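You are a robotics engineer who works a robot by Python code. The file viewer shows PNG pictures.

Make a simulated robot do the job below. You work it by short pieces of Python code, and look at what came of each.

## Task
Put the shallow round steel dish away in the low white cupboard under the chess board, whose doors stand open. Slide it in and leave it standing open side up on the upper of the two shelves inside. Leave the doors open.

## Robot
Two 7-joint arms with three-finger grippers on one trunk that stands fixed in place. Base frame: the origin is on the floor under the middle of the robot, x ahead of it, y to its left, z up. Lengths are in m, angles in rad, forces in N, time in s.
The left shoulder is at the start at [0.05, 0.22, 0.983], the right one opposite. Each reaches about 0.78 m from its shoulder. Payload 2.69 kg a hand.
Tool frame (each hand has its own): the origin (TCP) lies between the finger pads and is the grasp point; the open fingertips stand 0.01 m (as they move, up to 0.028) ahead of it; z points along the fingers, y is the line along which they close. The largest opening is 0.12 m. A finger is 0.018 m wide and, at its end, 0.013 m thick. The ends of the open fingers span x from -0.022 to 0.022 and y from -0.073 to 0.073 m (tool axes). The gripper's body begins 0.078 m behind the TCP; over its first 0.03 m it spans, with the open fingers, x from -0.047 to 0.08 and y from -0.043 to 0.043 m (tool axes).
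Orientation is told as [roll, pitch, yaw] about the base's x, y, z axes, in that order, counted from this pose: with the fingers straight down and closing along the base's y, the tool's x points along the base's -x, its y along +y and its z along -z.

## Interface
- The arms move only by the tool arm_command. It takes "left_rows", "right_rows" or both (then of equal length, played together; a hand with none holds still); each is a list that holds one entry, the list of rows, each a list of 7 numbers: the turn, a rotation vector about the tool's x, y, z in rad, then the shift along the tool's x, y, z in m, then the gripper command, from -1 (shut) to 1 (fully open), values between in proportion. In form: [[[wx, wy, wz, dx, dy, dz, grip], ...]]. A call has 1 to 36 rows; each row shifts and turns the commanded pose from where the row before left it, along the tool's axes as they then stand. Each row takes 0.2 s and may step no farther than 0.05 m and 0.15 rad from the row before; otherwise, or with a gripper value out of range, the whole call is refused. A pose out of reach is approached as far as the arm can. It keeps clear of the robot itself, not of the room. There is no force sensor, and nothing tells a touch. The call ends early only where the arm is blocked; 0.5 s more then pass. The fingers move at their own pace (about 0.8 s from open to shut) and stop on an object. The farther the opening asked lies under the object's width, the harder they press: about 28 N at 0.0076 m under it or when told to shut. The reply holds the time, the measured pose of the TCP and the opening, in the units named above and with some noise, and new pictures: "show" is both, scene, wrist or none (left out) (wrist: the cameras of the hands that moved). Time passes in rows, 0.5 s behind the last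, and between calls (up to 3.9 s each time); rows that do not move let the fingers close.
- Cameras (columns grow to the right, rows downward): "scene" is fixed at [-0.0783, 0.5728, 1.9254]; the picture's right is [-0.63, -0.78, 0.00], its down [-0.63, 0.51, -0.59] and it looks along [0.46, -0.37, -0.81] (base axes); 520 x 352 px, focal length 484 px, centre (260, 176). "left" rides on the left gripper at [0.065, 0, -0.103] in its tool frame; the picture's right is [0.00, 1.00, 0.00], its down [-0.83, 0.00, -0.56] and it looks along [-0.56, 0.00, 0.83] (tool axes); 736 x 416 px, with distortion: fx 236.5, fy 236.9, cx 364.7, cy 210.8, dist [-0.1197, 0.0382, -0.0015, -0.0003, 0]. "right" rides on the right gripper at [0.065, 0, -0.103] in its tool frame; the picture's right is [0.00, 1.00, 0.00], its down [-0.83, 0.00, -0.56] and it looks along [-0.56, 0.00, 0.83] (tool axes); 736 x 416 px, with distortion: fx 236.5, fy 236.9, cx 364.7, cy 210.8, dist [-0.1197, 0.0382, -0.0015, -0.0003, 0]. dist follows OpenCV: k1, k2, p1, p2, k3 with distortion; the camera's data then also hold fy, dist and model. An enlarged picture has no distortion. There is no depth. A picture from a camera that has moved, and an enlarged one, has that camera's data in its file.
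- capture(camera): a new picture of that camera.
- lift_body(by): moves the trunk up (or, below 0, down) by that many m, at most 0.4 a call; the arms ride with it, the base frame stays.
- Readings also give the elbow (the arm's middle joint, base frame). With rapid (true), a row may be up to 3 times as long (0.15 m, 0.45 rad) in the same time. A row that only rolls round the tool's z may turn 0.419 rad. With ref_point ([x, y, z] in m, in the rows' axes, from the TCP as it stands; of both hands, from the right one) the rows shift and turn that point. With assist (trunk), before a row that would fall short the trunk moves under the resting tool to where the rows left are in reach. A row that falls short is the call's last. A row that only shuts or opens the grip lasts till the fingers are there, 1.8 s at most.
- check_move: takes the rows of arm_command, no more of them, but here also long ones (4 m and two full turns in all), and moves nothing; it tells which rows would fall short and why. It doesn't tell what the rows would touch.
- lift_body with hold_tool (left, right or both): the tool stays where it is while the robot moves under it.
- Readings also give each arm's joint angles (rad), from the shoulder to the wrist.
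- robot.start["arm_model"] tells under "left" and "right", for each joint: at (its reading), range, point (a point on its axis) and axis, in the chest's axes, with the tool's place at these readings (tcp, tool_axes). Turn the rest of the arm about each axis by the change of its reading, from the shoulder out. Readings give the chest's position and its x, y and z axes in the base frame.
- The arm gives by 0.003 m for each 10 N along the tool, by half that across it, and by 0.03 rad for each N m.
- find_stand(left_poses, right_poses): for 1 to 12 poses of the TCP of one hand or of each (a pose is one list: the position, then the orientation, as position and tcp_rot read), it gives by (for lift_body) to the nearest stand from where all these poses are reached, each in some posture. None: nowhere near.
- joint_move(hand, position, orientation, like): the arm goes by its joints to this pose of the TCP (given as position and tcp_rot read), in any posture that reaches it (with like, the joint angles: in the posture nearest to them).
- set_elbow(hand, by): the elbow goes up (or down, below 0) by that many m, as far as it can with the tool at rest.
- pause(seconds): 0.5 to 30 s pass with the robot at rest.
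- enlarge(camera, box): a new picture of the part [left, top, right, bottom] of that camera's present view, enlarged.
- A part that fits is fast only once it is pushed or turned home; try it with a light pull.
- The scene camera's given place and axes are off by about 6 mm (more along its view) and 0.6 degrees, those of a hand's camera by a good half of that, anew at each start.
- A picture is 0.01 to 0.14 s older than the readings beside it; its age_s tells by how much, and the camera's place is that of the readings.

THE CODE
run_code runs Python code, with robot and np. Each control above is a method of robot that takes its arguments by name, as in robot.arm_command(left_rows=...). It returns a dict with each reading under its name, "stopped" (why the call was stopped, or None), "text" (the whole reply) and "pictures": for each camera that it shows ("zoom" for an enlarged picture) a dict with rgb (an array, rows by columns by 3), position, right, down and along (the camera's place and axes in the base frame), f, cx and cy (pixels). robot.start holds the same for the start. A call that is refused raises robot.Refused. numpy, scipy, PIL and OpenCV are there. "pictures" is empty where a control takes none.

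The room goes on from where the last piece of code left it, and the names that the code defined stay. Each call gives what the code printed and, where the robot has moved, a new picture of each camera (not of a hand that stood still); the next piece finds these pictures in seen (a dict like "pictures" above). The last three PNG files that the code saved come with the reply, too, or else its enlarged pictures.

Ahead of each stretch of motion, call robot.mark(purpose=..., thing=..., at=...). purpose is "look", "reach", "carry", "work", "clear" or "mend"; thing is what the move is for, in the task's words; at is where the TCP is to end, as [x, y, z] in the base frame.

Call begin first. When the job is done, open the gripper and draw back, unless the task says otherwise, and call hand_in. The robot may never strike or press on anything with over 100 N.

Request:
begin()

```text
The code runs in /workdir/runs/start0.
time_s: 0.0
left_position: [0.2663, 0.2177, 1.0471]
left_tcp_rot: [0.001, 0.0, 0.001]
left_opening: 0.1201
left_joint angles: [2.96, 0.922, 1.536, 1.969, 2.423, 1.969, -1.923]
left_elbow: [0.1643, 0.4337, 1.1445]
right_position: [0.3327, -0.0871, 1.1058]
right_tcp_rot: [-0.001, 0.0, 0.001]
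right_opening: 0.1201
right_joint angles: [2.96, 0.377, 1.471, 1.401, -0.716, -1.943, 1.148]
right_elbow: [0.2165, -0.3009, 1.2089]
trunk travel left (down, up): [-0.353, 0.085]
chest position: [0.0319, -0.0005, 0.9915]
chest axes: [[0.904, -0.0002, -0.4275], [0.0002, 1.0, 0.0], [0.4275, -0.0001, 0.904]]
at 0 s; pictures: scene, right, left
```

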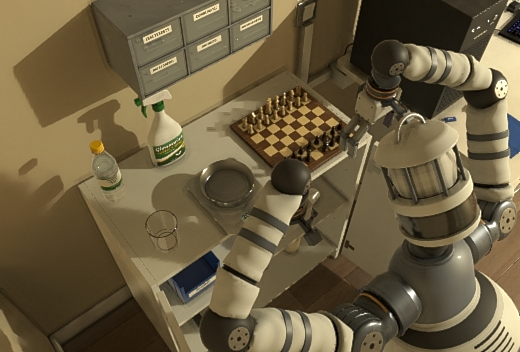

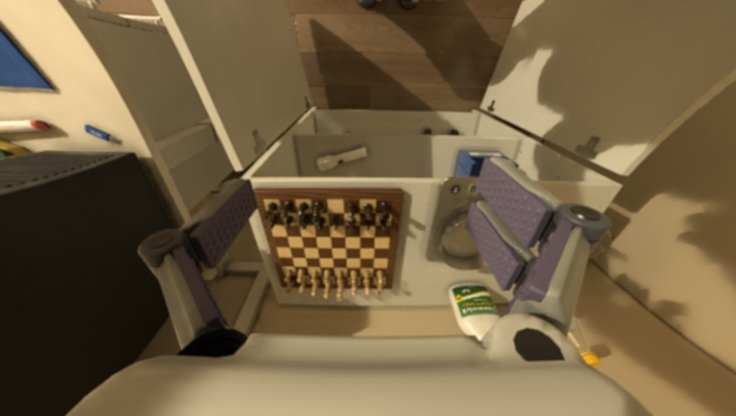

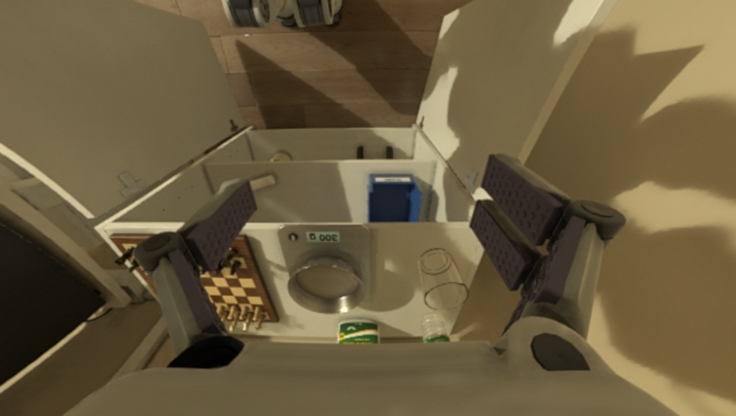

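```python
import json
s=robot.start
for k,v in s.items():
    if k!='pictures' and k!='text': print(k, v)
for c,p in s['pictures'].items():
    print(c,{k:v for k,v in p.items() if k!='rgb'})
r=robot.enlarge(camera='scene',box=[170,130,300,240])
r=robot.enlarge(camera='left',box=[250,130,450,340])
r=robot.enlarge(camera='right',box=[280,90,560,300])
```

```text
stopped None
time_s 0.0
left_position [0.2663, 0.2177, 1.0471]
left_tcp_rot [0.001, 0.0, 0.001]
left_opening 0.1201
left_joint angles [2.96, 0.922, 1.536, 1.969, 2.423, 1.969, -1.923]
left_elbow [0.1643, 0.4337, 1.1445]
right_position [0.3327, -0.0871, 1.1058]
right_tcp_rot [-0.001, 0.0, 0.001]
right_opening 0.1201
right_joint angles [2.96, 0.377, 1.471, 1.401, -0.716, -1.943, 1.148]
right_elbow [0.2165, -0.3009, 1.2089]
trunk travel left (down, up) [-0.353, 0.085]
chest position [0.0319, -0.0005, 0.9915]
chest axes [[0.904, -0.0002, -0.4275], [0.0002, 1.0, 0.0], [0.4275, -0.0001, 0.904]]
arm_model {'left': {'at': [2.95955, 0.92223, 1.53537, 1.96856, 2.42322, 1.96803, -1.92388], 'range': [[-1.15192, 2.96706], [-0.40143, 2.56563], [-2.56563, 2.56563], [0.03491, 2.51327], [-2.86234, 2.86234], [-2.00713, 2.00713], [-3.00197, 3.00197]], 'point': [[0.02, 0.1542, 0.0], [0.02, 0.2202, 0.0], [0.0296, 0.2898, 0.0519], [0.0569, 0.4352, 0.195], [0.0723, 0.375, 0.2608], [0.0947, 0.2168, 0.3497], [0.1182, 0.2168, 0.3]], 'axis': [[0.0, -1.0, 0.0], [-0.9835, 0.0, 0.181], [-0.1093, -0.797, -0.5941], [0.9777, 0.0214, -0.2087], [-0.1227, 0.8652, -0.4862], [0.8481, 0.3459, 0.4014], [-0.4278, 0.0, 0.9039]], 'slides': [False, False, False, False, False, False, False], 'tcp': [0.189, 0.2168, 0.1505], 'tool_axes': [[-0.9039, 0.0, -0.4278], [0.0, 1.0, 0.0], [0.4278, 0.0, -0.9039]]}, 'right': {'at': [2.96008, 0.37734, 1.47079, 1.4022, -0.71471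, -1.94185, 1.1486], 'range': [[-1.15192, 2.96706], [-0.40143, 2.56563], [-2.56563, 2.56563], [0.03491, 2.51327], [-2.86234, 2.86234], [-2.00713, 2.00713], [-3.00197, 3.00197]], 'point': [[0.02, -0.1542, 0.0], [0.02, -0.2202, 0.0], [0.0347, -0.2524, 0.0799], [0.0735, -0.3013, 0.276], [0.0938, -0.2429, 0.3421], [0.1286, -0.0875, 0.4319], [0.1521, -0.0875, 0.3822]], 'axis': [[0.0, -1.0, 0.0], [0.9836, 0.0, -0.1806], [0.1679, -0.3684, 0.9144], [-0.972, 0.0928, 0.2158], [0.1902, 0.8501, 0.4911], [0.8245, -0.4099, 0.3901], [0.4277, 0.0, -0.9039]], 'slides': [False, False, False, False, False, False, False], 'tcp': [0.2228, -0.0875, 0.2326], 'tool_axes': [[-0.9039, 0.0002, -0.4277], [0.0002, 1.0, 0.0001], [0.4277, 0.0, -0.9039]]}}
scene {'position': array([-0.0783,  0.5728,  1.9254]), 'right': array([-0.631 , -0.7758,  0.    ]), 'down': array([-0.6263,  0.5094, -0.5902]), 'along': array([ 0.4579, -0.3724, -0.8073]), 'f': 483.6, 'cx': 260.0, 'cy': 176.0, 'age_s': 0.108}
right {'position': array([ 0.2673, -0.0873,  1.2099]), 'right': array([-4.1e-03,  1.0e+00, -5.0e-04]), 'down': array([0.8308, 0.0037, 0.5566]), 'along': array([ 0.5566,  0.0018, -0.8308]), 'f': 236.5, 'cx': 364.7, 'cy': 210.8, 'fy': 236.9, 'dist': array([-0.1197,  0.0382, -0.0015, -0.0003,  0.    ]), 'model': 'radial', 'age_s': 0.138}
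left {'position': array([0.2011, 0.2171, 1.1502]), 'right': array([ 4.8e-03,  1.0e+00, -5.0e-04]), 'down': array([ 0.8305, -0.0037,  0.5569]), 'along': array([ 0.5569, -0.0031, -0.8306]), 'f': 236.5, 'cx': 364.7, 'cy': 210.8, 'fy': 236.9, 'dist': array([-0.1197,  0.0382, -0.0015, -0.0003,  0.    ]), 'model': 'radial', 'age_s': 0.112}
at 0 s; pictures: 002_zoom.png, 003_zoom.png, 004_zoom.png
```

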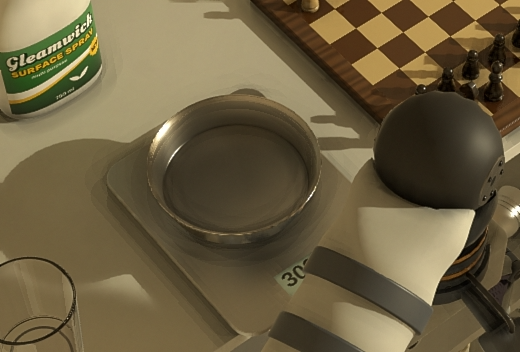

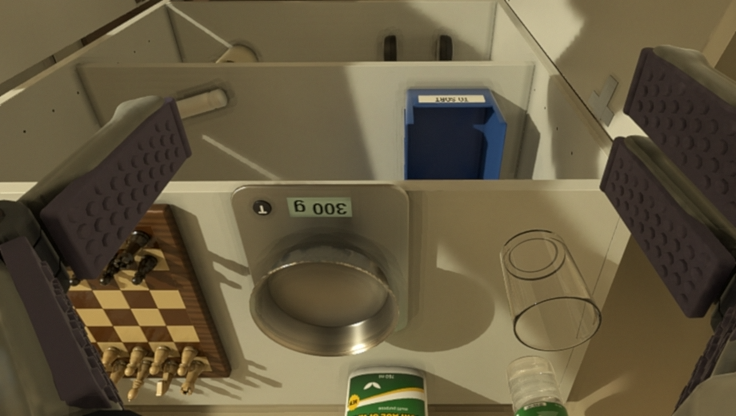

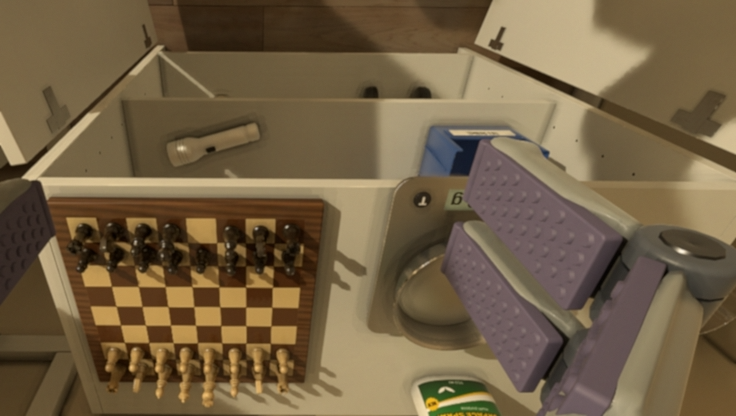

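```python
import cv2
from PIL import Image
Z={}
def zoom(name,cam,box):
    r=robot.enlarge(camera=cam,box=box)
    p=r['pictures']['zoom']; Z[name]=p
    print(name,{k:v for k,v in p.items() if k!='rgb'},p['rgb'].shape)
    return p
def ray(p,u,v):
    if 'dist' in p and p['dist'] is not None and np.any(np.array(p['dist'])!=0):
        K=np.array([[p['f'],0,p['cx']],[0,p.get('fy',p['f']),p['cy']],[0,0,1]])
        x,y=cv2.undistortPointsIter(np.array([[[u,v]]],float),K,np.array(p['dist']),None,None,(cv2.TERM_CRITERIA_COUNT|cv2.TERM_CRITERIA_EPS,100,1e-9))[0,0]
    else:
        x=(u-p['cx'])/p['f']; y=(v-p['cy'])/p.get('fy',p['f'])
    d=np.array(p['along'])+x*np.array(p['right'])+y*np.array(p['down'])
    return np.array(p['position']),d/np.linalg.norm(d)
def proj(p,X):
    X=np.atleast_2d(X)-np.array(p['position'])
    c=np.stack([X@p['right'],X@p['down'],X@p['along']],1)
    x=c[:,0]/c[:,2];y=c[:,1]/c[:,2]
    if 'dist' in p and p['dist'] is not None:
        k1,k2,p1,p2,k3=p['dist'];r2=x*x+y*y
        f=1+k1*r2+k2*r2**2+k3*r2**3
        x,y=x*f+2*p1*x*y+p2*(r2+2*x*x),y*f+p1*(r2+2*y*y)+2*p2*x*y
    return np.stack([p['cx']+p['f']*x,p['cy']+p.get('fy',p['f'])*y],1)
def tri(obs):
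    A=np.zeros((3,3));b=np.zeros(3)
    for p,u,v in obs:
        o,d=ray(p,u,v);M=np.eye(3)-np.outer(d,d);A+=M;b+=M@o
    X=np.linalg.solve(A,b)
    return X,[np.round(proj(p,X)[0]-[u,v],1) for p,u,v in obs]
def onz(p,u,v,z):
    o,d=ray(p,u,v);return o+d*(z-o[2])/d[2]
def onx(p,u,v,x):
    o,d=ray(p,u,v);return o+d*(x-o[0])/d[0]
np.set_printoptions(precision=4,suppress=True)
zoom('Ld','left',[265,215,385,325]);zoom('Rd','right',[410,170,530,280]);zoom('Sd','scene',[185,145,275,225])
```

```text
Ld {'position': array([0.2011, 0.2171, 1.1502]), 'right': array([ 0.0048,  1.    , -0.0005]), 'down': array([ 0.8305, -0.0037,  0.5569]), 'along': array([ 0.5569, -0.0031, -0.8306]), 'f': 850.3, 'cx': 518.5, 'cy': -15.1, 'age_s': 0.112} (416, 736, 3)
Rd {'position': array([ 0.2673, -0.0873,  1.2099]), 'right': array([-0.0041,  1.    , -0.0005]), 'down': array([0.8308, 0.0037, 0.5566]), 'along': array([ 0.5566,  0.0018, -0.8308]), 'f': 841.1, 'cx': -26.9, 'cy': 152.5, 'age_s': 0.138} (416, 736, 3)
Sd {'position': array([-0.0783,  0.5728,  1.9254]), 'right': array([-0.631 , -0.7758,  0.    ]), 'down': array([-0.6263,  0.5094, -0.5902]), 'along': array([ 0.4579, -0.3724, -0.8073]), 'f': 2127.6, 'cx': 392.0, 'cy': 136.4, 'age_s': 0.108} (352, 520, 3)
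at 0 s; pictures: 005_zoom.png, 006_zoom.png, 007_zoom.png
```

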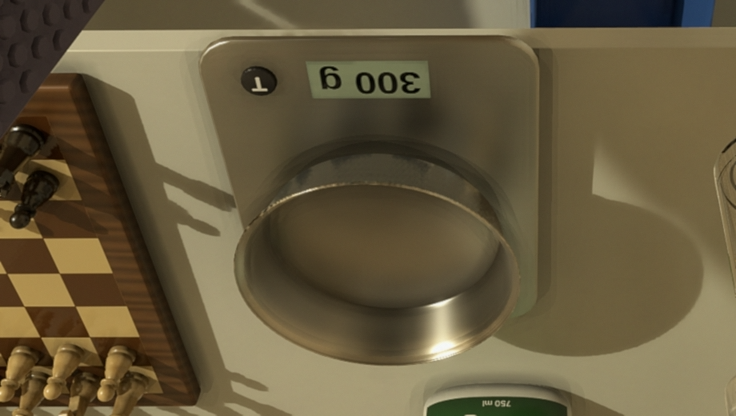

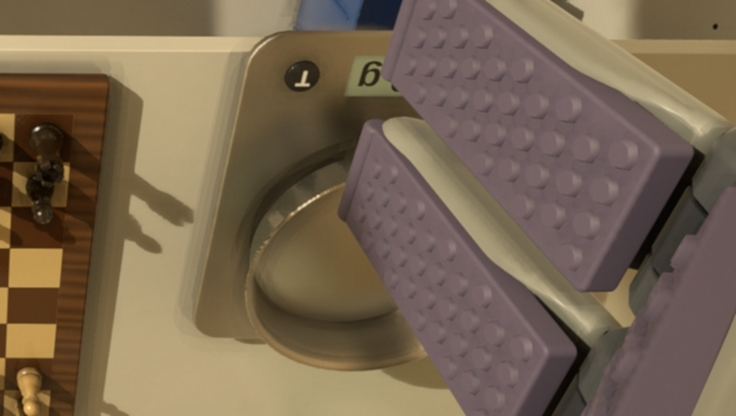

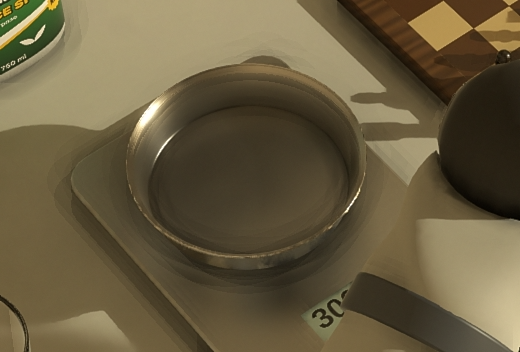

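```python
zoom('Lc','left',[90,100,500,260]);zoom('Rc','right',[230,90,640,220]);zoom('Sc','scene',[60,100,380,352])
```

```text
Lc {'position': array([0.2011, 0.2171, 1.1502]), 'right': array([ 0.0048,  1.    , -0.0005]), 'down': array([ 0.8305, -0.0037,  0.5569]), 'along': array([ 0.5569, -0.0031, -0.8306]), 'f': 390.0, 'cx': 499.0, 'cy': 262.1, 'age_s': 0.112} (416, 736, 3)
Rc {'position': array([ 0.2673, -0.0873,  1.2099]), 'right': array([-0.0041,  1.    , -0.0005]), 'down': array([0.8308, 0.0037, 0.5566]), 'along': array([ 0.5566,  0.0018, -0.8308]), 'f': 389.1, 'cx': 235.7, 'cy': 307.1, 'age_s': 0.138} (416, 736, 3)
Sc {'position': array([-0.0783,  0.5728,  1.9254]), 'right': array([-0.631 , -0.7758,  0.    ]), 'down': array([-0.6263,  0.5094, -0.5902]), 'along': array([ 0.4579, -0.3724, -0.8073]), 'f': 675.4, 'cx': 315.9, 'cy': 106.2, 'age_s': 0.108} (352, 520, 3)
at 0 s; pictures: 008_zoom.png, 009_zoom.png, 010_zoom.png
```

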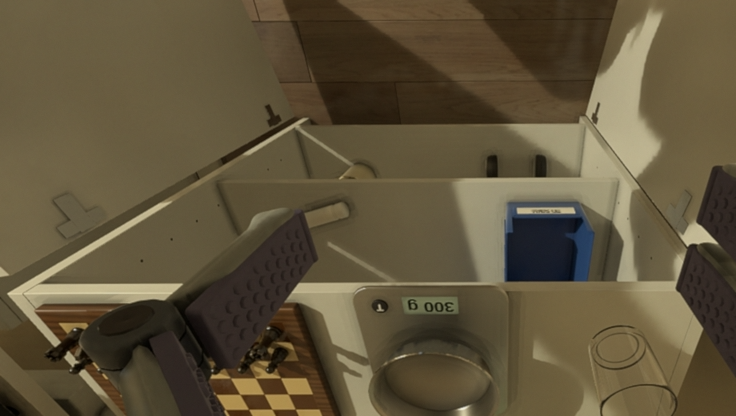

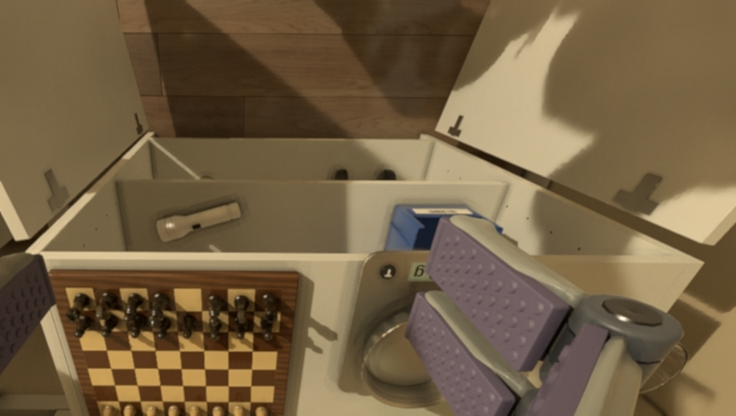

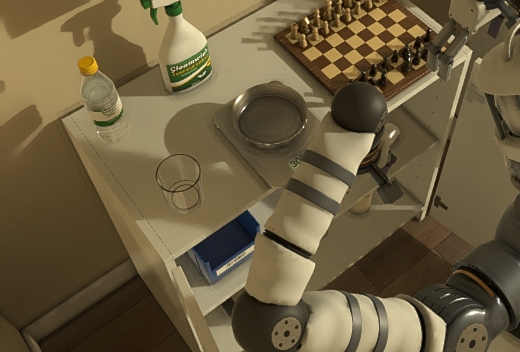

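```python
F={'T':[('Ld',259,80),('Rd',302,76)],
'chessFL':[('Ld',82,74),('Rd',109,75)],
'shelfFR':[('Lc',218,181),('Rc',118,180)],
'shelfFL':[('Lc',617,179),('Rc',503,183)],
'botFR':[('Lc',297,124),('Rc',150,137)],
'botFL':[('Lc',584,123),('Rc',433,140)],
'topFR':[('Lc',9,292),('Rc',27,253)],
'topFL':[('Rc',703,262),('Sc',174,260)],
'torchEnd':[('Lc',348,208),('Rc',240,210)],
'binFR':[('Lc',508,204),('Rc',395,207)],
}
for k,o in F.items():
    print(k,*tri([(Z[n],u,v) for n,u,v in o]))
# rim fit
from scipy.optimize import least_squares
rim={'Ld':[(235,262),(250,226),(290,196),(350,183),(410,187),(470,207),(510,246),(520,278),(502,322),(450,354),(390,365),(320,353),(265,320),(242,290)],
'Rd':[(245,285),(256,245),(285,214),(320,192),(254,320),(290,355),(350,370),(400,364)],
'Sd':[(126,165),(140,115),(185,78),(245,63),(305,73),(350,105),(367,155),(355,205),(315,243),(250,257),(190,245),(145,212)]}
def res(q,names):
    out=[]
    for n in names:
        for u,v in rim[n]:
            X=onz(Z[n],u,v,q[2]); out.append(np.hypot(X[0]-q[0],X[1]-q[1])-q[3])
    return np.array(out)
for names in (['Ld','Rd'],['Ld','Sd'],['Ld','Rd','Sd']):
    s_=least_squares(res,[0.55,0.15,0.8,0.07],args=(names,));print(names,s_.x,np.abs(s_.fun).max())
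```

```text
T [0.4781 0.0853 0.8222] [array([0. , 0.1]), array([-0.1, -0.1])]
chessFL [ 0.4864 -0.0128  0.8068] [array([-0. , -0.1]), array([-0. ,  0.1])]
shelfFR [ 0.4797 -0.3114  0.4585] [array([0.1, 0.1]), array([-0.1, -0.1])]
shelfFL [0.491  0.4453 0.4285] [array([-0.,  0.]), array([-0., -0.])]
botFR [ 0.4682 -0.3153  0.0975] [array([0.1, 0.2]), array([-0.1, -0.1])]
botFL [0.4705 0.4385 0.0991] [array([0.1, 0.8]), array([-0.1, -0.8])]
topFR [ 0.4619 -0.3204  0.8141] [array([-0.7, -1.1]), array([0.5, 1.1])]
topFL [0.4671 0.4605 0.7982] [array([ 1.4, -7.3]), array([-2.6, -4. ])]
torchEnd [ 0.5357 -0.0784  0.4619] [array([0.2, 0.5]), array([-0.2, -0.5])]
binFR [0.5335 0.2329 0.4495] [array([0., 0.]), array([-0., -0.])]
['Ld', 'Rd'] [0.5822 0.1405 0.8625 0.0752] 0.003269712838399594
['Ld', 'Sd'] [0.562  0.1548 0.877  0.0728] 0.012177533376880989
['Ld', 'Rd', 'Sd'] [0.5769 0.1478 0.8626 0.0765] 0.018651210134249863
at 0 s; pictures: none, as the robot has not moved
```

```python
zoom('Lg','left',[330,230,500,350]);zoom('Sg','scene',[70,80,230,260])
for c in ['left','right','scene']:
    Z[c]=robot.start['pictures'][c]
def save(name,img,scale=1):
    im=Image.fromarray(img)
    if scale!=1: im=im.resize((int(im.width*scale),int(im.height*scale)),Image.LANCZOS)
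    im.save(name)
zoom('Lb','left',[340,140,460,235])
```

```text
Lg {'position': array([0.2011, 0.2171, 1.1502]), 'right': array([ 0.0048,  1.    , -0.0005]), 'down': array([ 0.8305, -0.0037,  0.5569]), 'along': array([ 0.5569, -0.0031, -0.8306]), 'f': 751.6, 'cx': 193.5, 'cy': -61.2, 'age_s': 0.112} (416, 736, 3)
Sg {'position': array([-0.0783,  0.5728,  1.9254]), 'right': array([-0.631 , -0.7758,  0.    ]), 'down': array([-0.6263,  0.5094, -0.5902]), 'along': array([ 0.4579, -0.3724, -0.8073]), 'f': 945.6, 'cx': 475.1, 'cy': 187.7, 'age_s': 0.108} (352, 520, 3)
Lb {'position': array([0.2011, 0.2171, 1.1502]), 'right': array([ 0.0048,  1.    , -0.0005]), 'down': array([ 0.8305, -0.0037,  0.5569]), 'along': array([ 0.5569, -0.0031, -0.8306]), 'f': 1010.6, 'cx': 211.6, 'cy': 310.4, 'age_s': 0.112} (416, 736, 3)
at 0 s; pictures: 011_zoom.png, 012_zoom.png, 013_zoom.png
```

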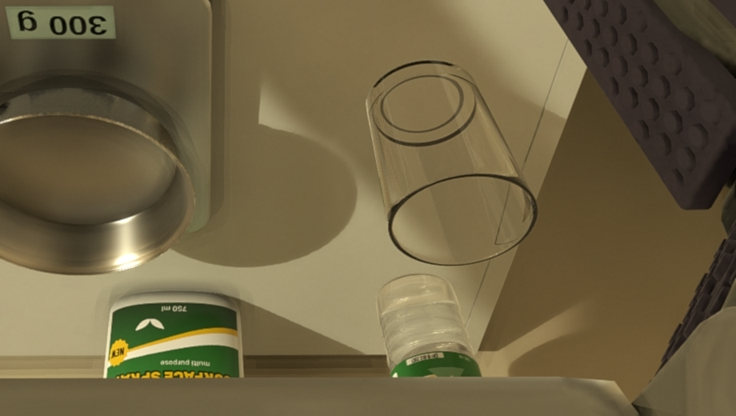

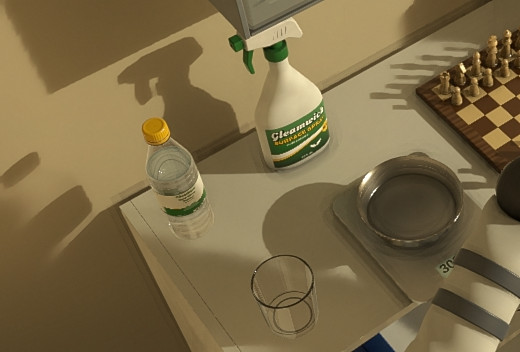

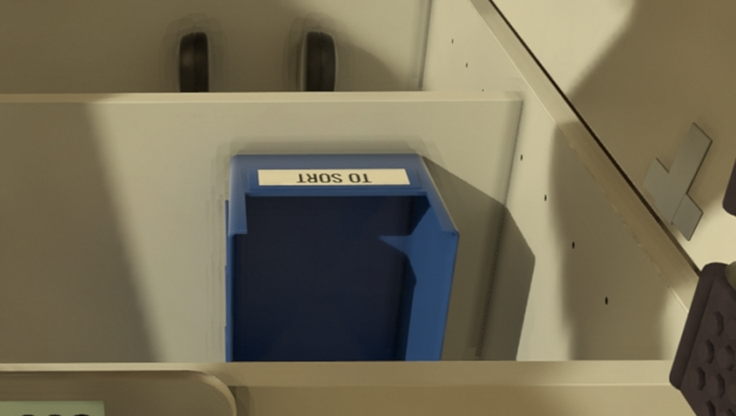

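```python
zoom('Ldoor','left',[400,0,736,230]);zoom('Rdoor','right',[90,0,400,200]);zoom('Sdoor','scene',[100,220,300,352])
```

```text
Ldoor {'position': array([0.2011, 0.2171, 1.1502]), 'right': array([ 0.0048,  1.    , -0.0005]), 'down': array([ 0.8305, -0.0037,  0.5569]), 'along': array([ 0.5569, -0.0031, -0.8306]), 'f': 391.5, 'cx': 16.6, 'cy': 380.9, 'age_s': 0.112} (416, 736, 3)
Rdoor {'position': array([ 0.2673, -0.0873,  1.2099]), 'right': array([-0.0041,  1.    , -0.0005]), 'down': array([0.8308, 0.0037, 0.5566]), 'along': array([ 0.5566,  0.0018, -0.8308]), 'f': 449.0, 'cx': 618.7, 'cy': 436.3, 'age_s': 0.138} (416, 736, 3)
Sdoor {'position': array([-0.0783,  0.5728,  1.9254]), 'right': array([-0.631 , -0.7758,  0.    ]), 'down': array([-0.6263,  0.5094, -0.5902]), 'along': array([ 0.4579, -0.3724, -0.8073]), 'f': 1257.2, 'cx': 416.0, 'cy': -105.6, 'age_s': 0.108} (352, 520, 3)
at 0 s; pictures: 014_zoom.png, 015_zoom.png, 016_zoom.png
```

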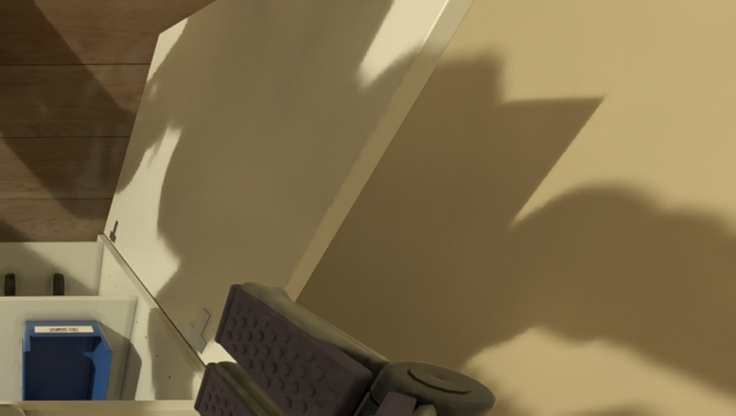

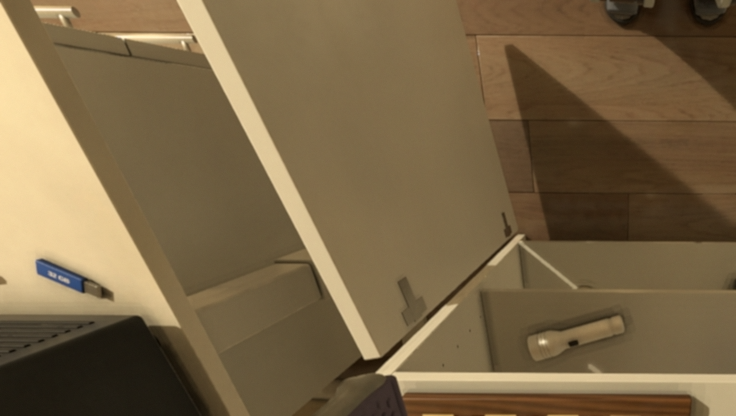

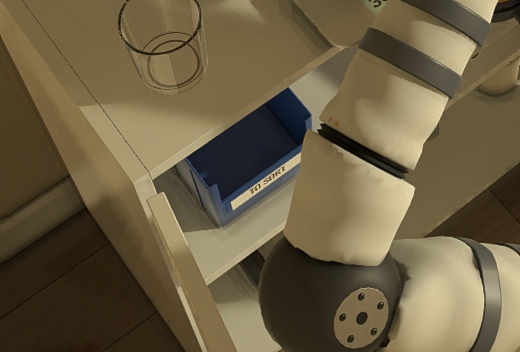

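```python
zt=0.80
print('glass base',onz(Z['Lg'],422,103,zt),onz(Z['Lg'],367,103,zt))
print('glass rim',tri([(Z['Lg'],463,218),(Z['Sg'],283,281)]))
for z in (0.9,0.92): print([onz(Z['Lg'],u,v,z) for u,v in [(388,228),(537,210)]])
print('spray',onz(Z['Lg'],175,292,zt))
print('left door top',[onz(Z['Ldoor'],u,v,zt) for u,v in [(286,288),(450,0)]],'bottom',[onz(Z['Ldoor'],u,v,0.085) for u,v in [(103,232),(160,35)]])
print('right door top',[onz(Z['Rdoor'],u,v,zt) for u,v in [(380,357),(203,0)]])
print('top edge L',[onz(Z['Ld'],u,v,zt) for u,v in [(100,51),(650,47)]],'R',[onz(Z['Rd'],u,v,zt) for u,v in [(20,50),(200,50),(700,54)]])
print('top under edge L',[onx(Z['Ld'],u,v,0.467) for u,v in [(100,30),(650,27)]])
print('shelf edge',[onx(Z['Lb'],u,v,0.48) for u,v in [(10,103),(10,94),(500,100),(500,91)]])
print('bin',[onz(Z['Lb'],u,v,0.45) for u,v in [(232,155),(418,153)]])
print('torch',[onz(Z['Rdoor'],u,v,0.465) for u,v in [(530,335),(535,360),(620,316),(624,333)]])
print('back edge',onz(Z['Lg'],300,356,zt))
# dish floor
fl={'Ld':[(270,245),(300,282),(350,303),(400,308),(450,297),(485,275),(500,245)],'Rd':[(256,275),(280,305),(320,320),(360,321),(395,311)]}
def res2(q):
    return np.array([np.hypot(*(onz(Z[n],u,v,q[2])[:2]-q[:2]))-q[3] for n in fl for u,v in fl[n]])
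s_=least_squares(res2,[0.58,0.14,0.82,0.065]);print('floor',s_.x,np.abs(s_.fun).max())
from scipy.spatial.transform import Rotation as Rot
AM=robot.start['arm_model']
def fk(hand,q,cp,ca):
    m=AM[hand];R=np.eye(3);t=np.zeros(3);pts=[]
    for i in range(7):
        p=np.array(m['point'][i]);a=np.array(m['axis'][i]);a=a/np.linalg.norm(a)
        pts.append(R@p+t)
        Ri=Rot.from_rotvec(a*(q[i]-m['at'][i])).as_matrix()
        t=t+R@(p-Ri@p);R=R@Ri
    C=np.array(ca).T
    tcp=C@(R@np.array(m['tcp'])+t)+cp
    return tcp,C@R@np.array(m['tool_axes']).T,np.array([C@p+cp for p in pts])
cp=np.array(s['chest position']);ca=s['chest axes']
print(fk('left',s['left_joint angles'],cp,ca))
```

```text
glass base [0.5665 0.3653 0.8   ] [0.5663 0.3292 0.8   ]
glass rim (array([0.5582, 0.3697, 0.8861]), [array([  8.4, -11.2]), array([ 0.8, -6.1])])
[array([0.5573, 0.3203, 0.9   ]), array([0.5422, 0.3969, 0.9   ])]
[array([0.5289, 0.312 , 0.92  ]), array([0.5149, 0.3825, 0.92  ])]
spray [0.7841 0.199  0.8   ]
left door top [array([0.3331, 0.4665, 0.8   ]), array([0.1384, 0.4996, 0.8   ])] bottom [array([0.4485, 0.4409, 0.085 ]), array([0.0601, 0.5122, 0.085 ])]
right door top [array([ 0.4491, -0.3214,  0.8   ]), array([ 0.1935, -0.3646,  0.8   ])]
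top edge L [array([ 0.4766, -0.0034,  0.8   ]), array([0.4752, 0.2842, 0.8   ])] R [array([ 0.4749, -0.0613,  0.8   ]), array([0.4745, 0.0363, 0.8   ]), array([0.4757, 0.3085, 0.8   ])]
top under edge L [array([ 0.467 , -0.003 ,  0.7945]), array([0.467 , 0.2843, 0.7936])]
shelf edge [array([0.48  , 0.0711, 0.4667]), array([0.48  , 0.0683, 0.4496]), array([0.48  , 0.4219, 0.4651]), array([0.48 , 0.426, 0.448])]
bin [array([0.5292, 0.2306, 0.45  ]), array([0.5282, 0.371 , 0.45  ])]
torch [array([ 0.5555, -0.2404,  0.465 ]), array([ 0.6023, -0.2364,  0.465 ]), array([ 0.5212, -0.0845,  0.465 ]), array([ 0.5512, -0.0774,  0.465 ])]
back edge [0.885  0.3088 0.8   ]
floor [0.5765 0.1402 0.8374 0.0649] 0.0013224246611822088
(array([0.267 , 0.2164, 1.0469]), array([[-1.    , -0.0001,  0.0011],
       [-0.    ,  1.    ,  0.0013],
       [-0.0011,  0.0013, -1.    ]]), array([[0.05  , 0.1537, 0.983 ],
       [0.05  , 0.2197, 0.983 ],
       [0.0809, 0.2893, 1.0258],
       [0.1667, 0.4346, 1.1436],
       [0.2087, 0.3744, 1.1965],
       [0.2667, 0.2161, 1.2673],
       [0.2668, 0.2162, 1.2123]]))
at 0 s; pictures: none, as the robot has not moved
```

```python
R0=np.diag([-1.,1,-1]);D=np.deg2rad
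def Rx(a):return Rot.from_rotvec([a,0,0]).as_matrix()
def Ry(a):return Rot.from_rotvec([0,a,0]).as_matrix()
def Rz(a):return Rot.from_rotvec([0,0,a]).as_matrix()
def ori(yaw,al,th):return Rz(D(yaw))@Rx(-D(al))@Ry(-D(th))@R0
def rpy2R(r):return Rot.from_euler('xyz',r).as_matrix()@R0
def R2rpy(R):return Rot.from_matrix(R@R0).as_euler('xyz')
def rows_from(p,R,poses):
    rows=[]
    for p1,R1,g in poses:
        rows.append([*map(float,Rot.from_matrix(R.T@R1).as_rotvec()),*map(float,R.T@(np.array(p1)-p)),float(g)]);p,R=np.array(p1),R1
    return rows
def gcmd(w):return -1+2*w/0.12
p0=np.array(s['left_position']);Rl0=rpy2R(s['left_tcp_rot'])
def tcp_for(c,yaw,z):return np.array([*(np.array(c)+(Rz(D(yaw))@[-0.009,0.075,0])[:2]),z])
way=[((0.582,0.14),0,0.94),((0.582,0.14),0,0.866),((0.582,0.14),0,0.91),((0.45,0.11),-15,0.91),((0.355,0.09),-25,0.88),((0.355,0.08),-25,0.78),((0.355,0.07),-25,0.68),((0.38,0.06),-15,0.56),((0.48,0.06),-5,0.53),((0.60,0.06),0,0.52),((0.60,0.06),0,0.495)]
poses=[(tcp_for(c,y,z),ori(y,14,40),0) for c,y,z in way]
r=robot.check_move(left_rows=[rows_from(p0,Rl0,poses)]);print(r['text'])
rng=np.array(AM['left']['range'])
def ik(p,R,q0,cp=cp,ca=ca,w=0.003):
    def f(q):
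        t,Rt,_=fk('left',q,cp,ca)
        return np.r_[t-p,0.3*Rot.from_matrix(Rt@R.T).as_rotvec(),w*(q-q0)]
    q0=np.clip(q0,rng[:,0]+1e-4,rng[:,1]-1e-4)
    o=least_squares(f,q0,bounds=(rng[:,0],rng[:,1]));return o.x,np.linalg.norm(o.fun[:6])
q=np.array(s['left_joint angles']);pp,RR=p0,Rl0
for p1,R1,_ in poses:
    for t in np.linspace(0,1,6)[1:]:
        q,e=ik(pp+(p1-pp)*t,RR@Rot.from_rotvec(t*Rot.from_matrix(RR.T@R1).as_rotvec()).as_matrix(),q)
    pp,RR=p1,R1
    pts=fk('left',q,cp,ca)[2];print(p1,np.round(q,2),round(e,4),'elbow',np.round(pts[3],3),'wrist',np.round(pts[5],3))
```

```text
left hand would fall short: row 6 (row 6: joint 4 at its end (1 is at the shoulder); short by 0.078 m and 0.0 rad; another posture of the arm reaches the last pose; with assist the robot looks for a place from which the rows are in reach)
[0.573 0.215 0.94 ] [ 2.48  0.92  1.36  1.76  1.47  1.06 -2.14] 0.0 elbow [0.231 0.434 1.067] wrist [0.431 0.256 1.104]
[0.573 0.215 0.866] [ 2.35  0.95  1.29  1.83  1.29  0.92 -2.03] 0.0 elbow [0.234 0.44  1.039] wrist [0.431 0.256 1.03 ]
[0.573 0.215 0.91 ] [ 2.43  0.93  1.33  1.8   1.4   1.   -2.09] 0.0 elbow [0.232 0.437 1.056] wrist [0.431 0.256 1.074]
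[0.4607 0.1848 0.91  ] [ 2.5   1.17  1.37  2.22  1.48  1.02 -2.18] 0.0 elbow [0.175 0.477 1.043] wrist [0.334 0.261 1.074]
[0.3785 0.1618 0.88  ] [ 2.48  1.33  1.36  2.51  1.47  0.98 -2.21] 0.0 elbow [0.139 0.496 1.022] wrist [0.267 0.259 1.044]
[0.3785 0.1518 0.78  ] [ 2.15  1.28  1.23  2.51  0.96  0.81 -2.04] 0.0044 elbow [0.159 0.491 0.988] wrist [0.272 0.25  0.944]
[0.3785 0.1418 0.68  ] [ 1.8   1.16  1.17  2.39  0.43  0.72 -1.78] 0.0 elbow [0.185 0.476 0.942] wrist [0.267 0.239 0.844]
[0.3907 0.1348 0.56  ] [ 1.38  0.93  1.27  2.06 -0.04  0.76 -1.41] 0.0 elbow [0.204 0.436 0.86 ] wrist [0.264 0.211 0.724]
[0.4776 0.1355 0.53  ] [ 1.4   0.72  1.34  1.71  0.08  0.72 -1.35] 0.0 elbow [0.24  0.392 0.841] wrist [0.34  0.189 0.694]
[0.591 0.135 0.52 ] [ 1.51  0.45  1.29  1.15  0.4   0.48 -1.47] 0.0 elbow [0.288 0.32  0.845] wrist [0.449 0.176 0.684]
[0.591 0.135 0.495] [ 1.46  0.39  1.3   1.02  0.36  0.41 -1.46] 0.0 elbow [0.284 0.305 0.829] wrist [0.449 0.176 0.659]
at 0 s; pictures: scene
```

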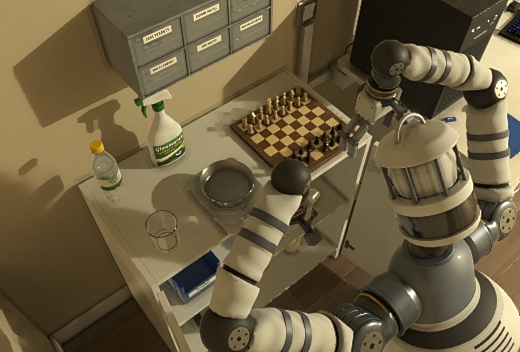

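```python
way=[((0.582,0.14),-10,0.94),((0.582,0.14),-10,0.866),((0.575,0.14),-10,0.91),((0.45,0.11),-30,0.915),((0.36,0.07),-45,0.88),((0.35,0.06),-45,0.78),((0.35,0.06),-40,0.68),((0.38,0.06),-22,0.57),((0.48,0.06),-8,0.54),((0.60,0.06),0,0.52),((0.60,0.06),0,0.495)]
poses=[(tcp_for(c,y,z),ori(y,14,40),0) for c,y,z in way]
r=robot.check_move(left_rows=[rows_from(p0,Rl0,poses)]);print(r['text'])
def sim(q,pp,RR,poses,cp=cp,ca=ca,n=6):
    for p1,R1,_ in poses:
        for t in np.linspace(0,1,n)[1:]:
            q,e=ik(pp+(p1-pp)*t,RR@Rot.from_rotvec(t*Rot.from_matrix(RR.T@R1).as_rotvec()).as_matrix(),q,cp,ca)
        pp,RR=p1,R1
        pts=fk('left',q,cp,ca)[2];print(np.round(p1,3),np.round(q,2),round(e,4),'elbow',np.round(pts[3],3),'wrist',np.round(pts[5],3))
sim(np.array(s['left_joint angles']),p0,Rl0,poses)
```

```text
every row is in reach
[0.586 0.215 0.94 ] [ 2.42  0.91  1.4   1.63  1.62  1.01 -2.47] 0.0 elbow [0.236 0.433 1.058] wrist [0.454 0.28  1.104]
[0.586 0.215 0.866] [ 2.3   0.95  1.34  1.71  1.48  0.85 -2.39] 0.0 elbow [0.236 0.44  1.031] wrist [0.454 0.28  1.03 ]
[0.579 0.215 0.91 ] [ 2.38  0.95  1.38  1.71  1.56  0.95 -2.42] 0.0 elbow [0.231 0.441 1.047] wrist [0.447 0.28  1.074]
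[0.48  0.179 0.915] [ 2.4   1.14  1.44  2.01  1.75  0.98 -2.68] 0.0 elbow [0.187 0.473 1.036] wrist [0.377 0.286 1.079]
[0.407 0.129 0.88 ] [ 2.34  1.18  1.43  2.25  1.78  0.89 -2.78] 0.0 elbow [0.18  0.479 1.024] wrist [0.335 0.258 1.044]
[0.397 0.119 0.78 ] [ 2.13  1.17  1.28  2.31  1.4   0.67 -2.66] 0.0 elbow [0.189 0.477 0.991] wrist [0.325 0.248 0.944]
[0.391 0.123 0.68 ] [ 1.8   1.12  1.24  2.24  0.86  0.54 -2.34] 0.0 elbow [0.196 0.47  0.943] wrist [0.309 0.246 0.844]
[0.4   0.133 0.57 ] [ 1.27  0.98  1.48  2.04  0.17  0.64 -1.76] 0.0 elbow [0.186 0.445 0.855] wrist [0.284 0.224 0.734]
[0.482 0.136 0.54 ] [ 1.26  0.76  1.57  1.72  0.19  0.69 -1.64] 0.0 elbow [0.218 0.4   0.825] wrist [0.347 0.196 0.704]
[0.591 0.135 0.52 ] [ 1.38  0.46  1.56  1.15  0.42  0.53 -1.73] 0.0 elbow [0.269 0.324 0.82 ] wrist [0.449 0.176 0.684]
[0.591 0.135 0.495] [ 1.34  0.41  1.56  1.02  0.4   0.46 -1.73] 0.0 elbow [0.267 0.308 0.808] wrist [0.449 0.176 0.659]
at 0 s; pictures: scene
```

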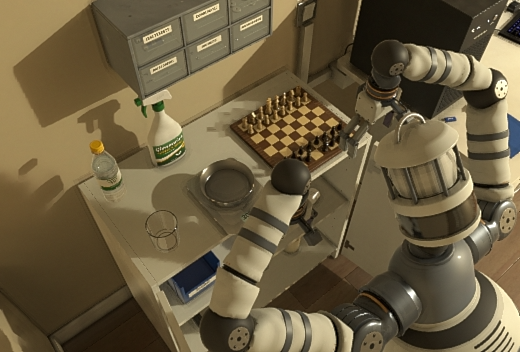

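```python
from scipy.interpolate import PchipInterpolator
cmd={'p':p0.copy(),'R':Rl0.copy(),'g':1.0}
def path(way,step=0.04,rstep=0.12,ease=(True,True),start=None):
    st=start or cmd
    P=[st['p']]+[np.array(w[0],float) for w in way];Rs=[st['R']]+[w[1] for w in way];G=[st['g']]+[w[2] for w in way]
    rv=[Rot.from_matrix(R@Rs[0].T).as_rotvec() for R in Rs]
    L=[0]
    for i in range(1,len(P)):
        L.append(L[-1]+max(np.linalg.norm(P[i]-P[i-1])/step,Rot.from_matrix(Rs[i]@Rs[i-1].T).magnitude()/rstep,1e-3))
    f=PchipInterpolator(L,np.c_[P,rv,G])
    n=int(np.ceil(L[-1]+sum(ease)*0.9));w=np.ones(n)
    if n>2:
        if ease[0]: w[0]=0.4;w[1]=min(w[1],0.8)
        if ease[1]: w[-1]=0.35;w[-2]=min(w[-2],0.75)
    ts=np.cumsum(w)/w.sum()*L[-1]
    return [(x[:3],Rot.from_rotvec(x[3:6]).as_matrix()@Rs[0],float(np.clip(x[6],-1,1))) for x in f(ts)]
def go(poses,show='both',**kw):
    rows=rows_from(cmd['p'],cmd['R'],poses)
    r=robot.arm_command(left_rows=[rows],show=show,**kw)
    cmd['p'],cmd['R'],cmd['g']=np.array(poses[-1][0]),poses[-1][1],poses[-1][2]
    print(len(rows),'rows; stopped:',r['stopped']);print(r['text'])
    print('pos err',np.array(r['left_position'])-cmd['p'],'rot err',Rot.from_matrix(rpy2R(r['left_tcp_rot'])@cmd['R'].T).as_rotvec())
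    return r
Rg=ori(-10,14,40);pg=tcp_for((0.582,0.14),-10,0.866)
pre=pg-0.09*Rg[:,2]
poses=path([(pre,Rg,gcmd(0.05))])
print(pre,len(poses))
robot.mark(purpose='reach',thing='shallow round steel dish',at=[float(x) for x in pg])
r1=go(poses)
```

```text
[0.5321 0.2419 0.9329] 10
10 rows; stopped: None
time_s: 3.1
left_position: [0.5325, 0.2419, 0.9306]
left_tcp_rot: [-0.314, -0.67, 0.022]
left_opening: 0.0498
left_joint angles: [2.424, 1.114, 1.44, 1.868, 1.585, 1.052, -2.426]
left_elbow: [0.1917, 0.4671, 1.0408]
right_position: [0.3327, -0.0871, 1.1058]
right_tcp_rot: [-0.001, 0.0, 0.001]
right_opening: 0.1201
right_joint angles: [2.96, 0.377, 1.471, 1.403, -0.714, -1.941, 1.148]
right_elbow: [0.2165, -0.3009, 1.2089]
left joints allow a turn about the tool's z of: [0.524, -5.411]
trunk travel left (down, up): [-0.353, 0.085]
chest position: [0.0319, -0.0005, 0.9916]
chest axes: [[0.9041, 0.0, -0.4274], [0.0, 1.0, 0.0], [0.4274, 0.0, 0.9041]]
pos err [ 0.0004  0.     -0.0023] rot err [ 0.0004  0.0035 -0.0033]
at 3 s; pictures: scene, left
```

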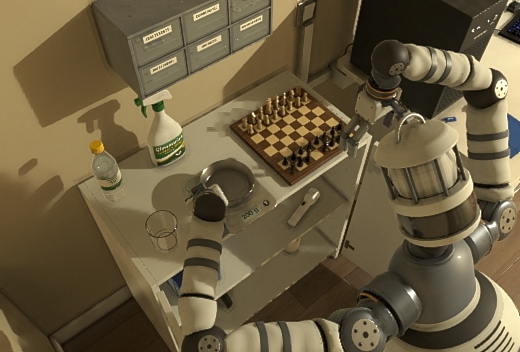

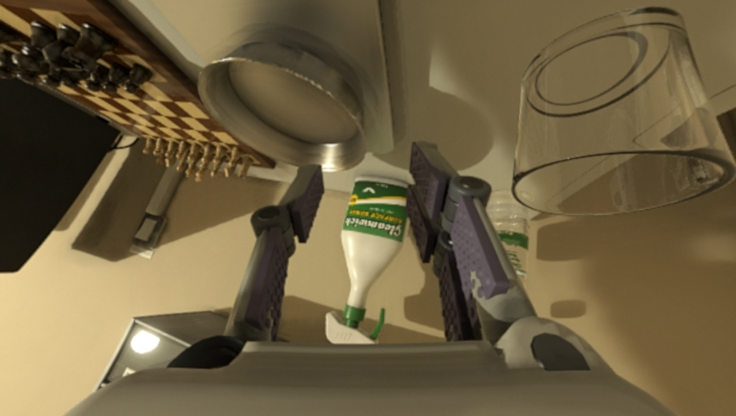

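```python
Z['L1']=seen['left']
zoom('L1d','left',[180,10,420,190]);zoom('L1g','left',[490,0,736,230]);zoom('S1','scene',[170,140,350,290])
```

```text
L1d {'position': array([0.4207, 0.2705, 0.9663]), 'right': array([ 0.1761,  0.9551, -0.2383]), 'down': array([0.318 , 0.1739, 0.932 ]), 'along': array([ 0.9316, -0.2399, -0.2731]), 'f': 494.7, 'cx': 517.7, 'cy': 459.6, 'age_s': 0.105} (416, 736, 3)
L1g {'position': array([0.4207, 0.2705, 0.9663]), 'right': array([ 0.1761,  0.9551, -0.2383]), 'down': array([0.318 , 0.1739, 0.932 ]), 'along': array([ 0.9316, -0.2399, -0.2731]), 'f': 390.6, 'cx': -60.3, 'cy': 380.1, 'age_s': 0.105} (416, 736, 3)
S1 {'position': array([-0.0783,  0.5728,  1.9254]), 'right': array([-0.631 , -0.7758,  0.    ]), 'down': array([-0.6263,  0.5094, -0.5902]), 'along': array([ 0.4579, -0.3724, -0.8073]), 'f': 1134.7, 'cx': 260.0, 'cy': 84.5, 'age_s': 0.134} (352, 520, 3)
at 3 s; pictures: 023_zoom.png, 024_zoom.png, 025_zoom.png
```

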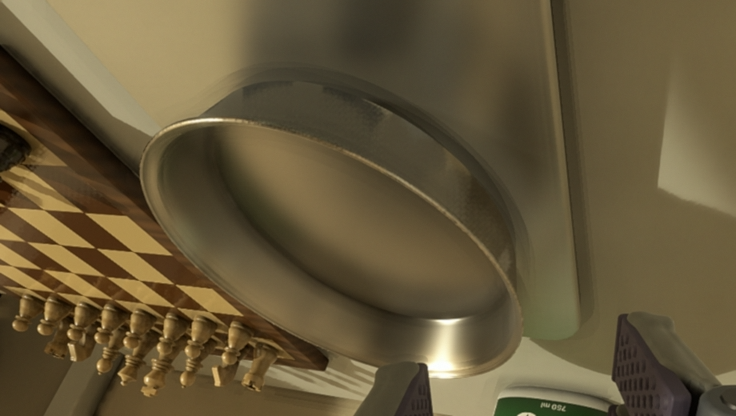

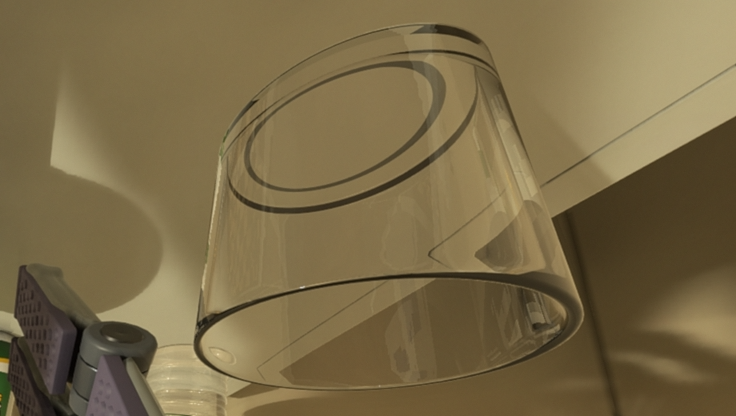

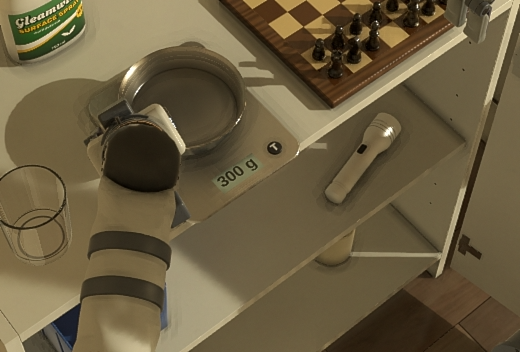

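```python
from PIL import ImageDraw
def circ(c,r,n=720):
    a=np.linspace(0,2*np.pi,n);return np.c_[c[0]+r*np.cos(a),c[1]+r*np.sin(a),np.full(n,c[2])]
def cres(c,r,obs):
    out=[]
    C=circ(c,r)
    for n,pts in obs.items():
        uv=proj(Z[n],C);cen=uv.mean(0)
        for p in pts:
            d=np.linalg.norm(uv-p,axis=1);i=min(d.argmin(),len(uv)-2);t=uv[i+1]-uv[i];t/=np.linalg.norm(t)
            out.append(t[0]*(p[1]-uv[i,1])-t[1]*(p[0]-uv[i,0]))
    return np.array(out)
rim2={'Ld':rim['Ld'],'L1d':[(141,165),(155,138),(200,121),(260,124),(330,145),(400,181),(460,227),(505,278),(522,325),(508,360),(470,375),(350,358),(260,315),(190,258),(152,208)]}
o=least_squares(lambda q:cres(q[:3],q[3],rim2),[0.58,0.14,0.86,0.075]);print('rim',o.x,np.abs(o.fun).max());RIM=o.x
fl2={'Ld':fl['Ld'],'L1d':[(216,150),(225,185),(260,232),(320,280),(390,311),(450,320),(490,310)]}
o=least_squares(lambda q:cres(q[:3],q[3],fl2),[0.58,0.14,0.83,0.065]);print('floor',o.x,np.abs(o.fun).max());FL=o.x
o=least_squares(lambda q:cres([*RIM[:2],q[0]],q[1],fl2),[0.83,0.065]);print('floor conc',o.x,np.abs(o.fun).max())
bs={'Ld':[(310,166),(380,152),(440,163)],'L1d':[(245,86),(290,80),(350,91),(410,121),(465,167),(500,212)]}
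o=least_squares(lambda q:cres([*RIM[:2],q[0]],q[1],bs),[0.82,0.065]);print('base conc',o.x,np.abs(o.fun).max());BS=o.x
gl={'Lg':[(388,228),(410,192),(470,175),(520,184),(537,210),(515,248),(460,265),(410,257)],'L1g':[(195,345),(230,312),(320,285),(430,274),(530,280),(583,315),(550,348),(450,378),(330,389),(230,378)]}
o=least_squares(lambda q:cres(q[:3],q[3],gl),[0.56,0.36,0.9,0.04]);print('glass',o.x,np.abs(o.fun).max())
def overlay(n,curves,fn,scale=2):
    im=Image.fromarray(Z[n]['rgb']);im=im.resize((im.width*scale,im.height*scale),Image.LANCZOS);d=ImageDraw.Draw(im)
    for C,col in curves:
        for u,v in proj(Z[n],C)*scale: d.ellipse([u-1,v-1,u+1,v+1],fill=col)
    im.save(fn)
cur=[(circ(RIM[:3],RIM[3],90),'red'),(circ(FL[:3],FL[3],90),'cyan'),(circ([*RIM[:2],BS[0]],BS[1],90),'lime')]
overlay('L1d',cur,'o1.png');overlay('Rd',cur,'o2.png')
```

```text
rim [0.5807 0.1408 0.8608 0.0755] 7.567427968747051
floor [0.5897 0.1365 0.8231 0.0689] 5.734763097766359
floor conc [0.8314 0.0646] 7.441325604000987
base conc [0.8311 0.0661] 6.697473165549194
glass [0.5642 0.3667 0.8877 0.0423] 9.207253872715668
at 3 s; pictures: o1.png, o2.png
```

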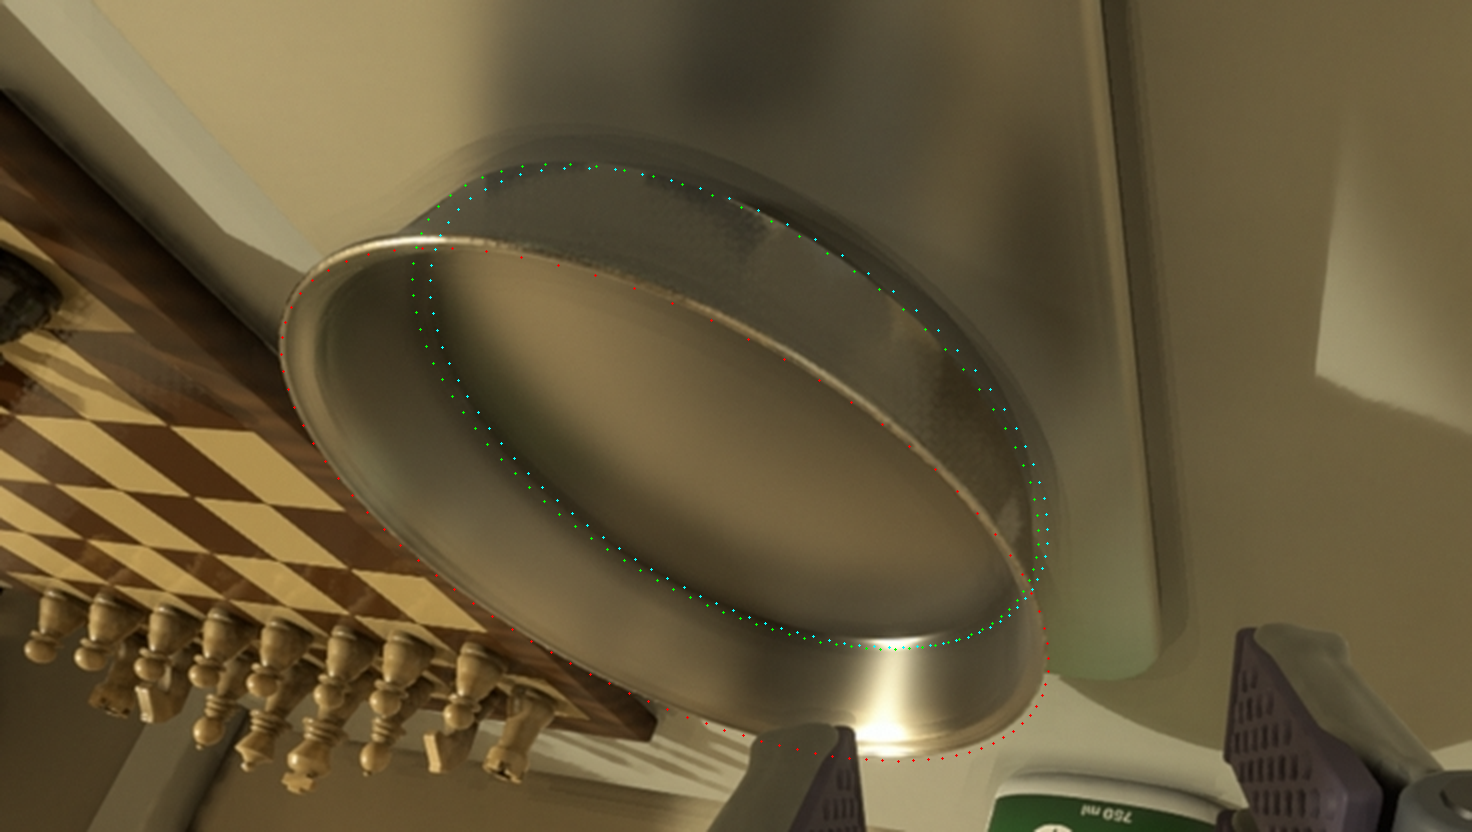

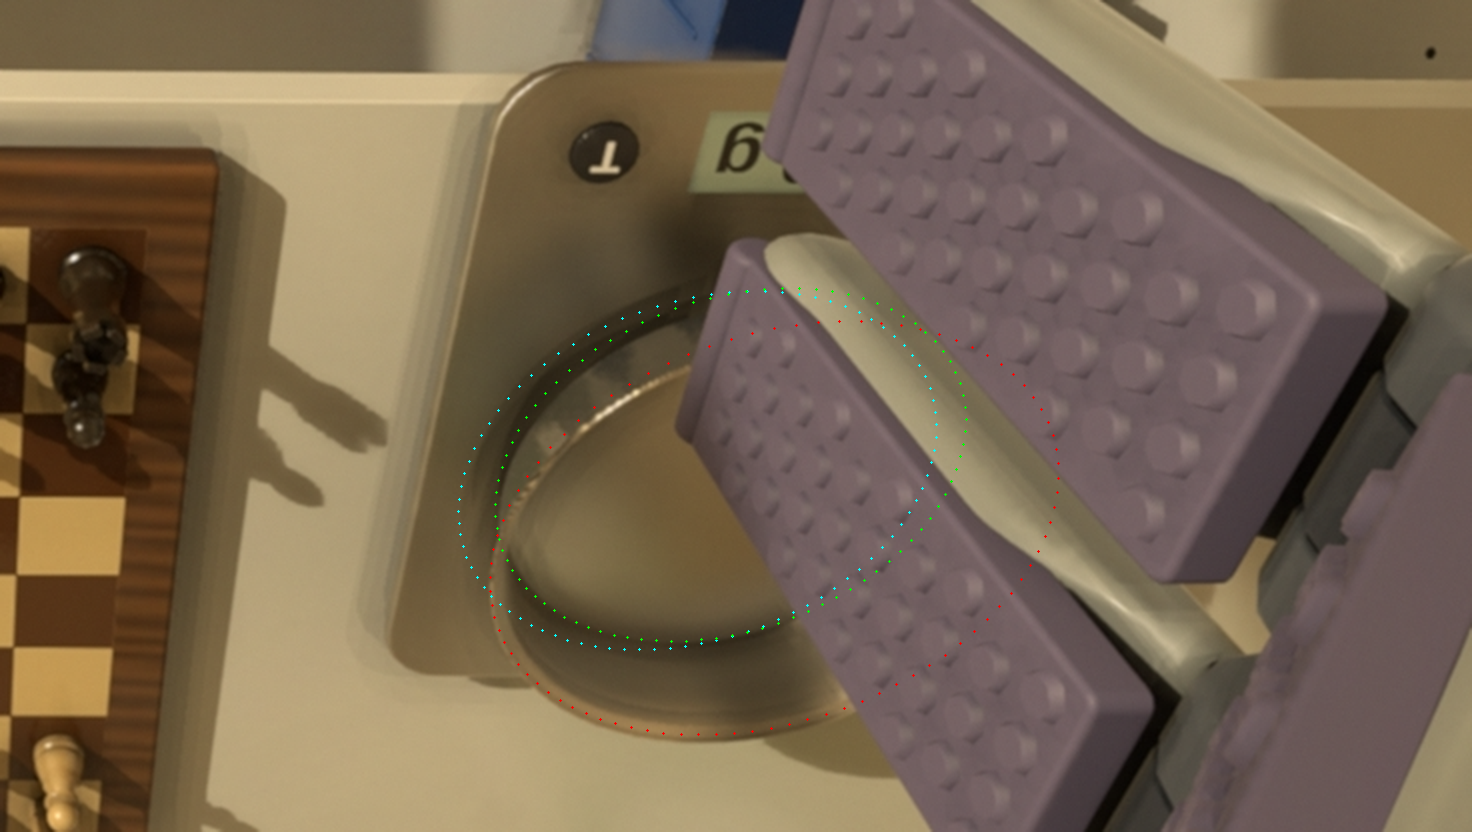

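```python
zoom('L1f','left',[270,120,480,260]);zoom('L1d2','left',[270,70,400,180]);zoom('L1d3','left',[190,20,330,120])
```

```text
L1f {'position': array([0.4207, 0.2705, 0.9663]), 'right': array([ 0.1761,  0.9551, -0.2383]), 'down': array([0.318 , 0.1739, 0.932 ]), 'along': array([ 0.9316, -0.2399, -0.2731]), 'f': 676.4, 'cx': 335.8, 'cy': 270.4, 'age_s': 0.105} (416, 736, 3)
L1d2 {'position': array([0.4207, 0.2705, 0.9663]), 'right': array([ 0.1761,  0.9551, -0.2383]), 'down': array([0.318 , 0.1739, 0.932 ]), 'along': array([ 0.9316, -0.2399, -0.2731]), 'f': 837.5, 'cx': 479.7, 'cy': 525.3, 'age_s': 0.105} (416, 736, 3)
L1d3 {'position': array([0.4207, 0.2705, 0.9663]), 'right': array([ 0.1761,  0.9551, -0.2383]), 'down': array([0.318 , 0.1739, 0.932 ]), 'along': array([ 0.9316, -0.2399, -0.2731]), 'f': 844.8, 'cx': 773.5, 'cy': 745.5, 'age_s': 0.105} (416, 736, 3)
at 3 s; pictures: 026_zoom.png, 027_zoom.png, 028_zoom.png
```

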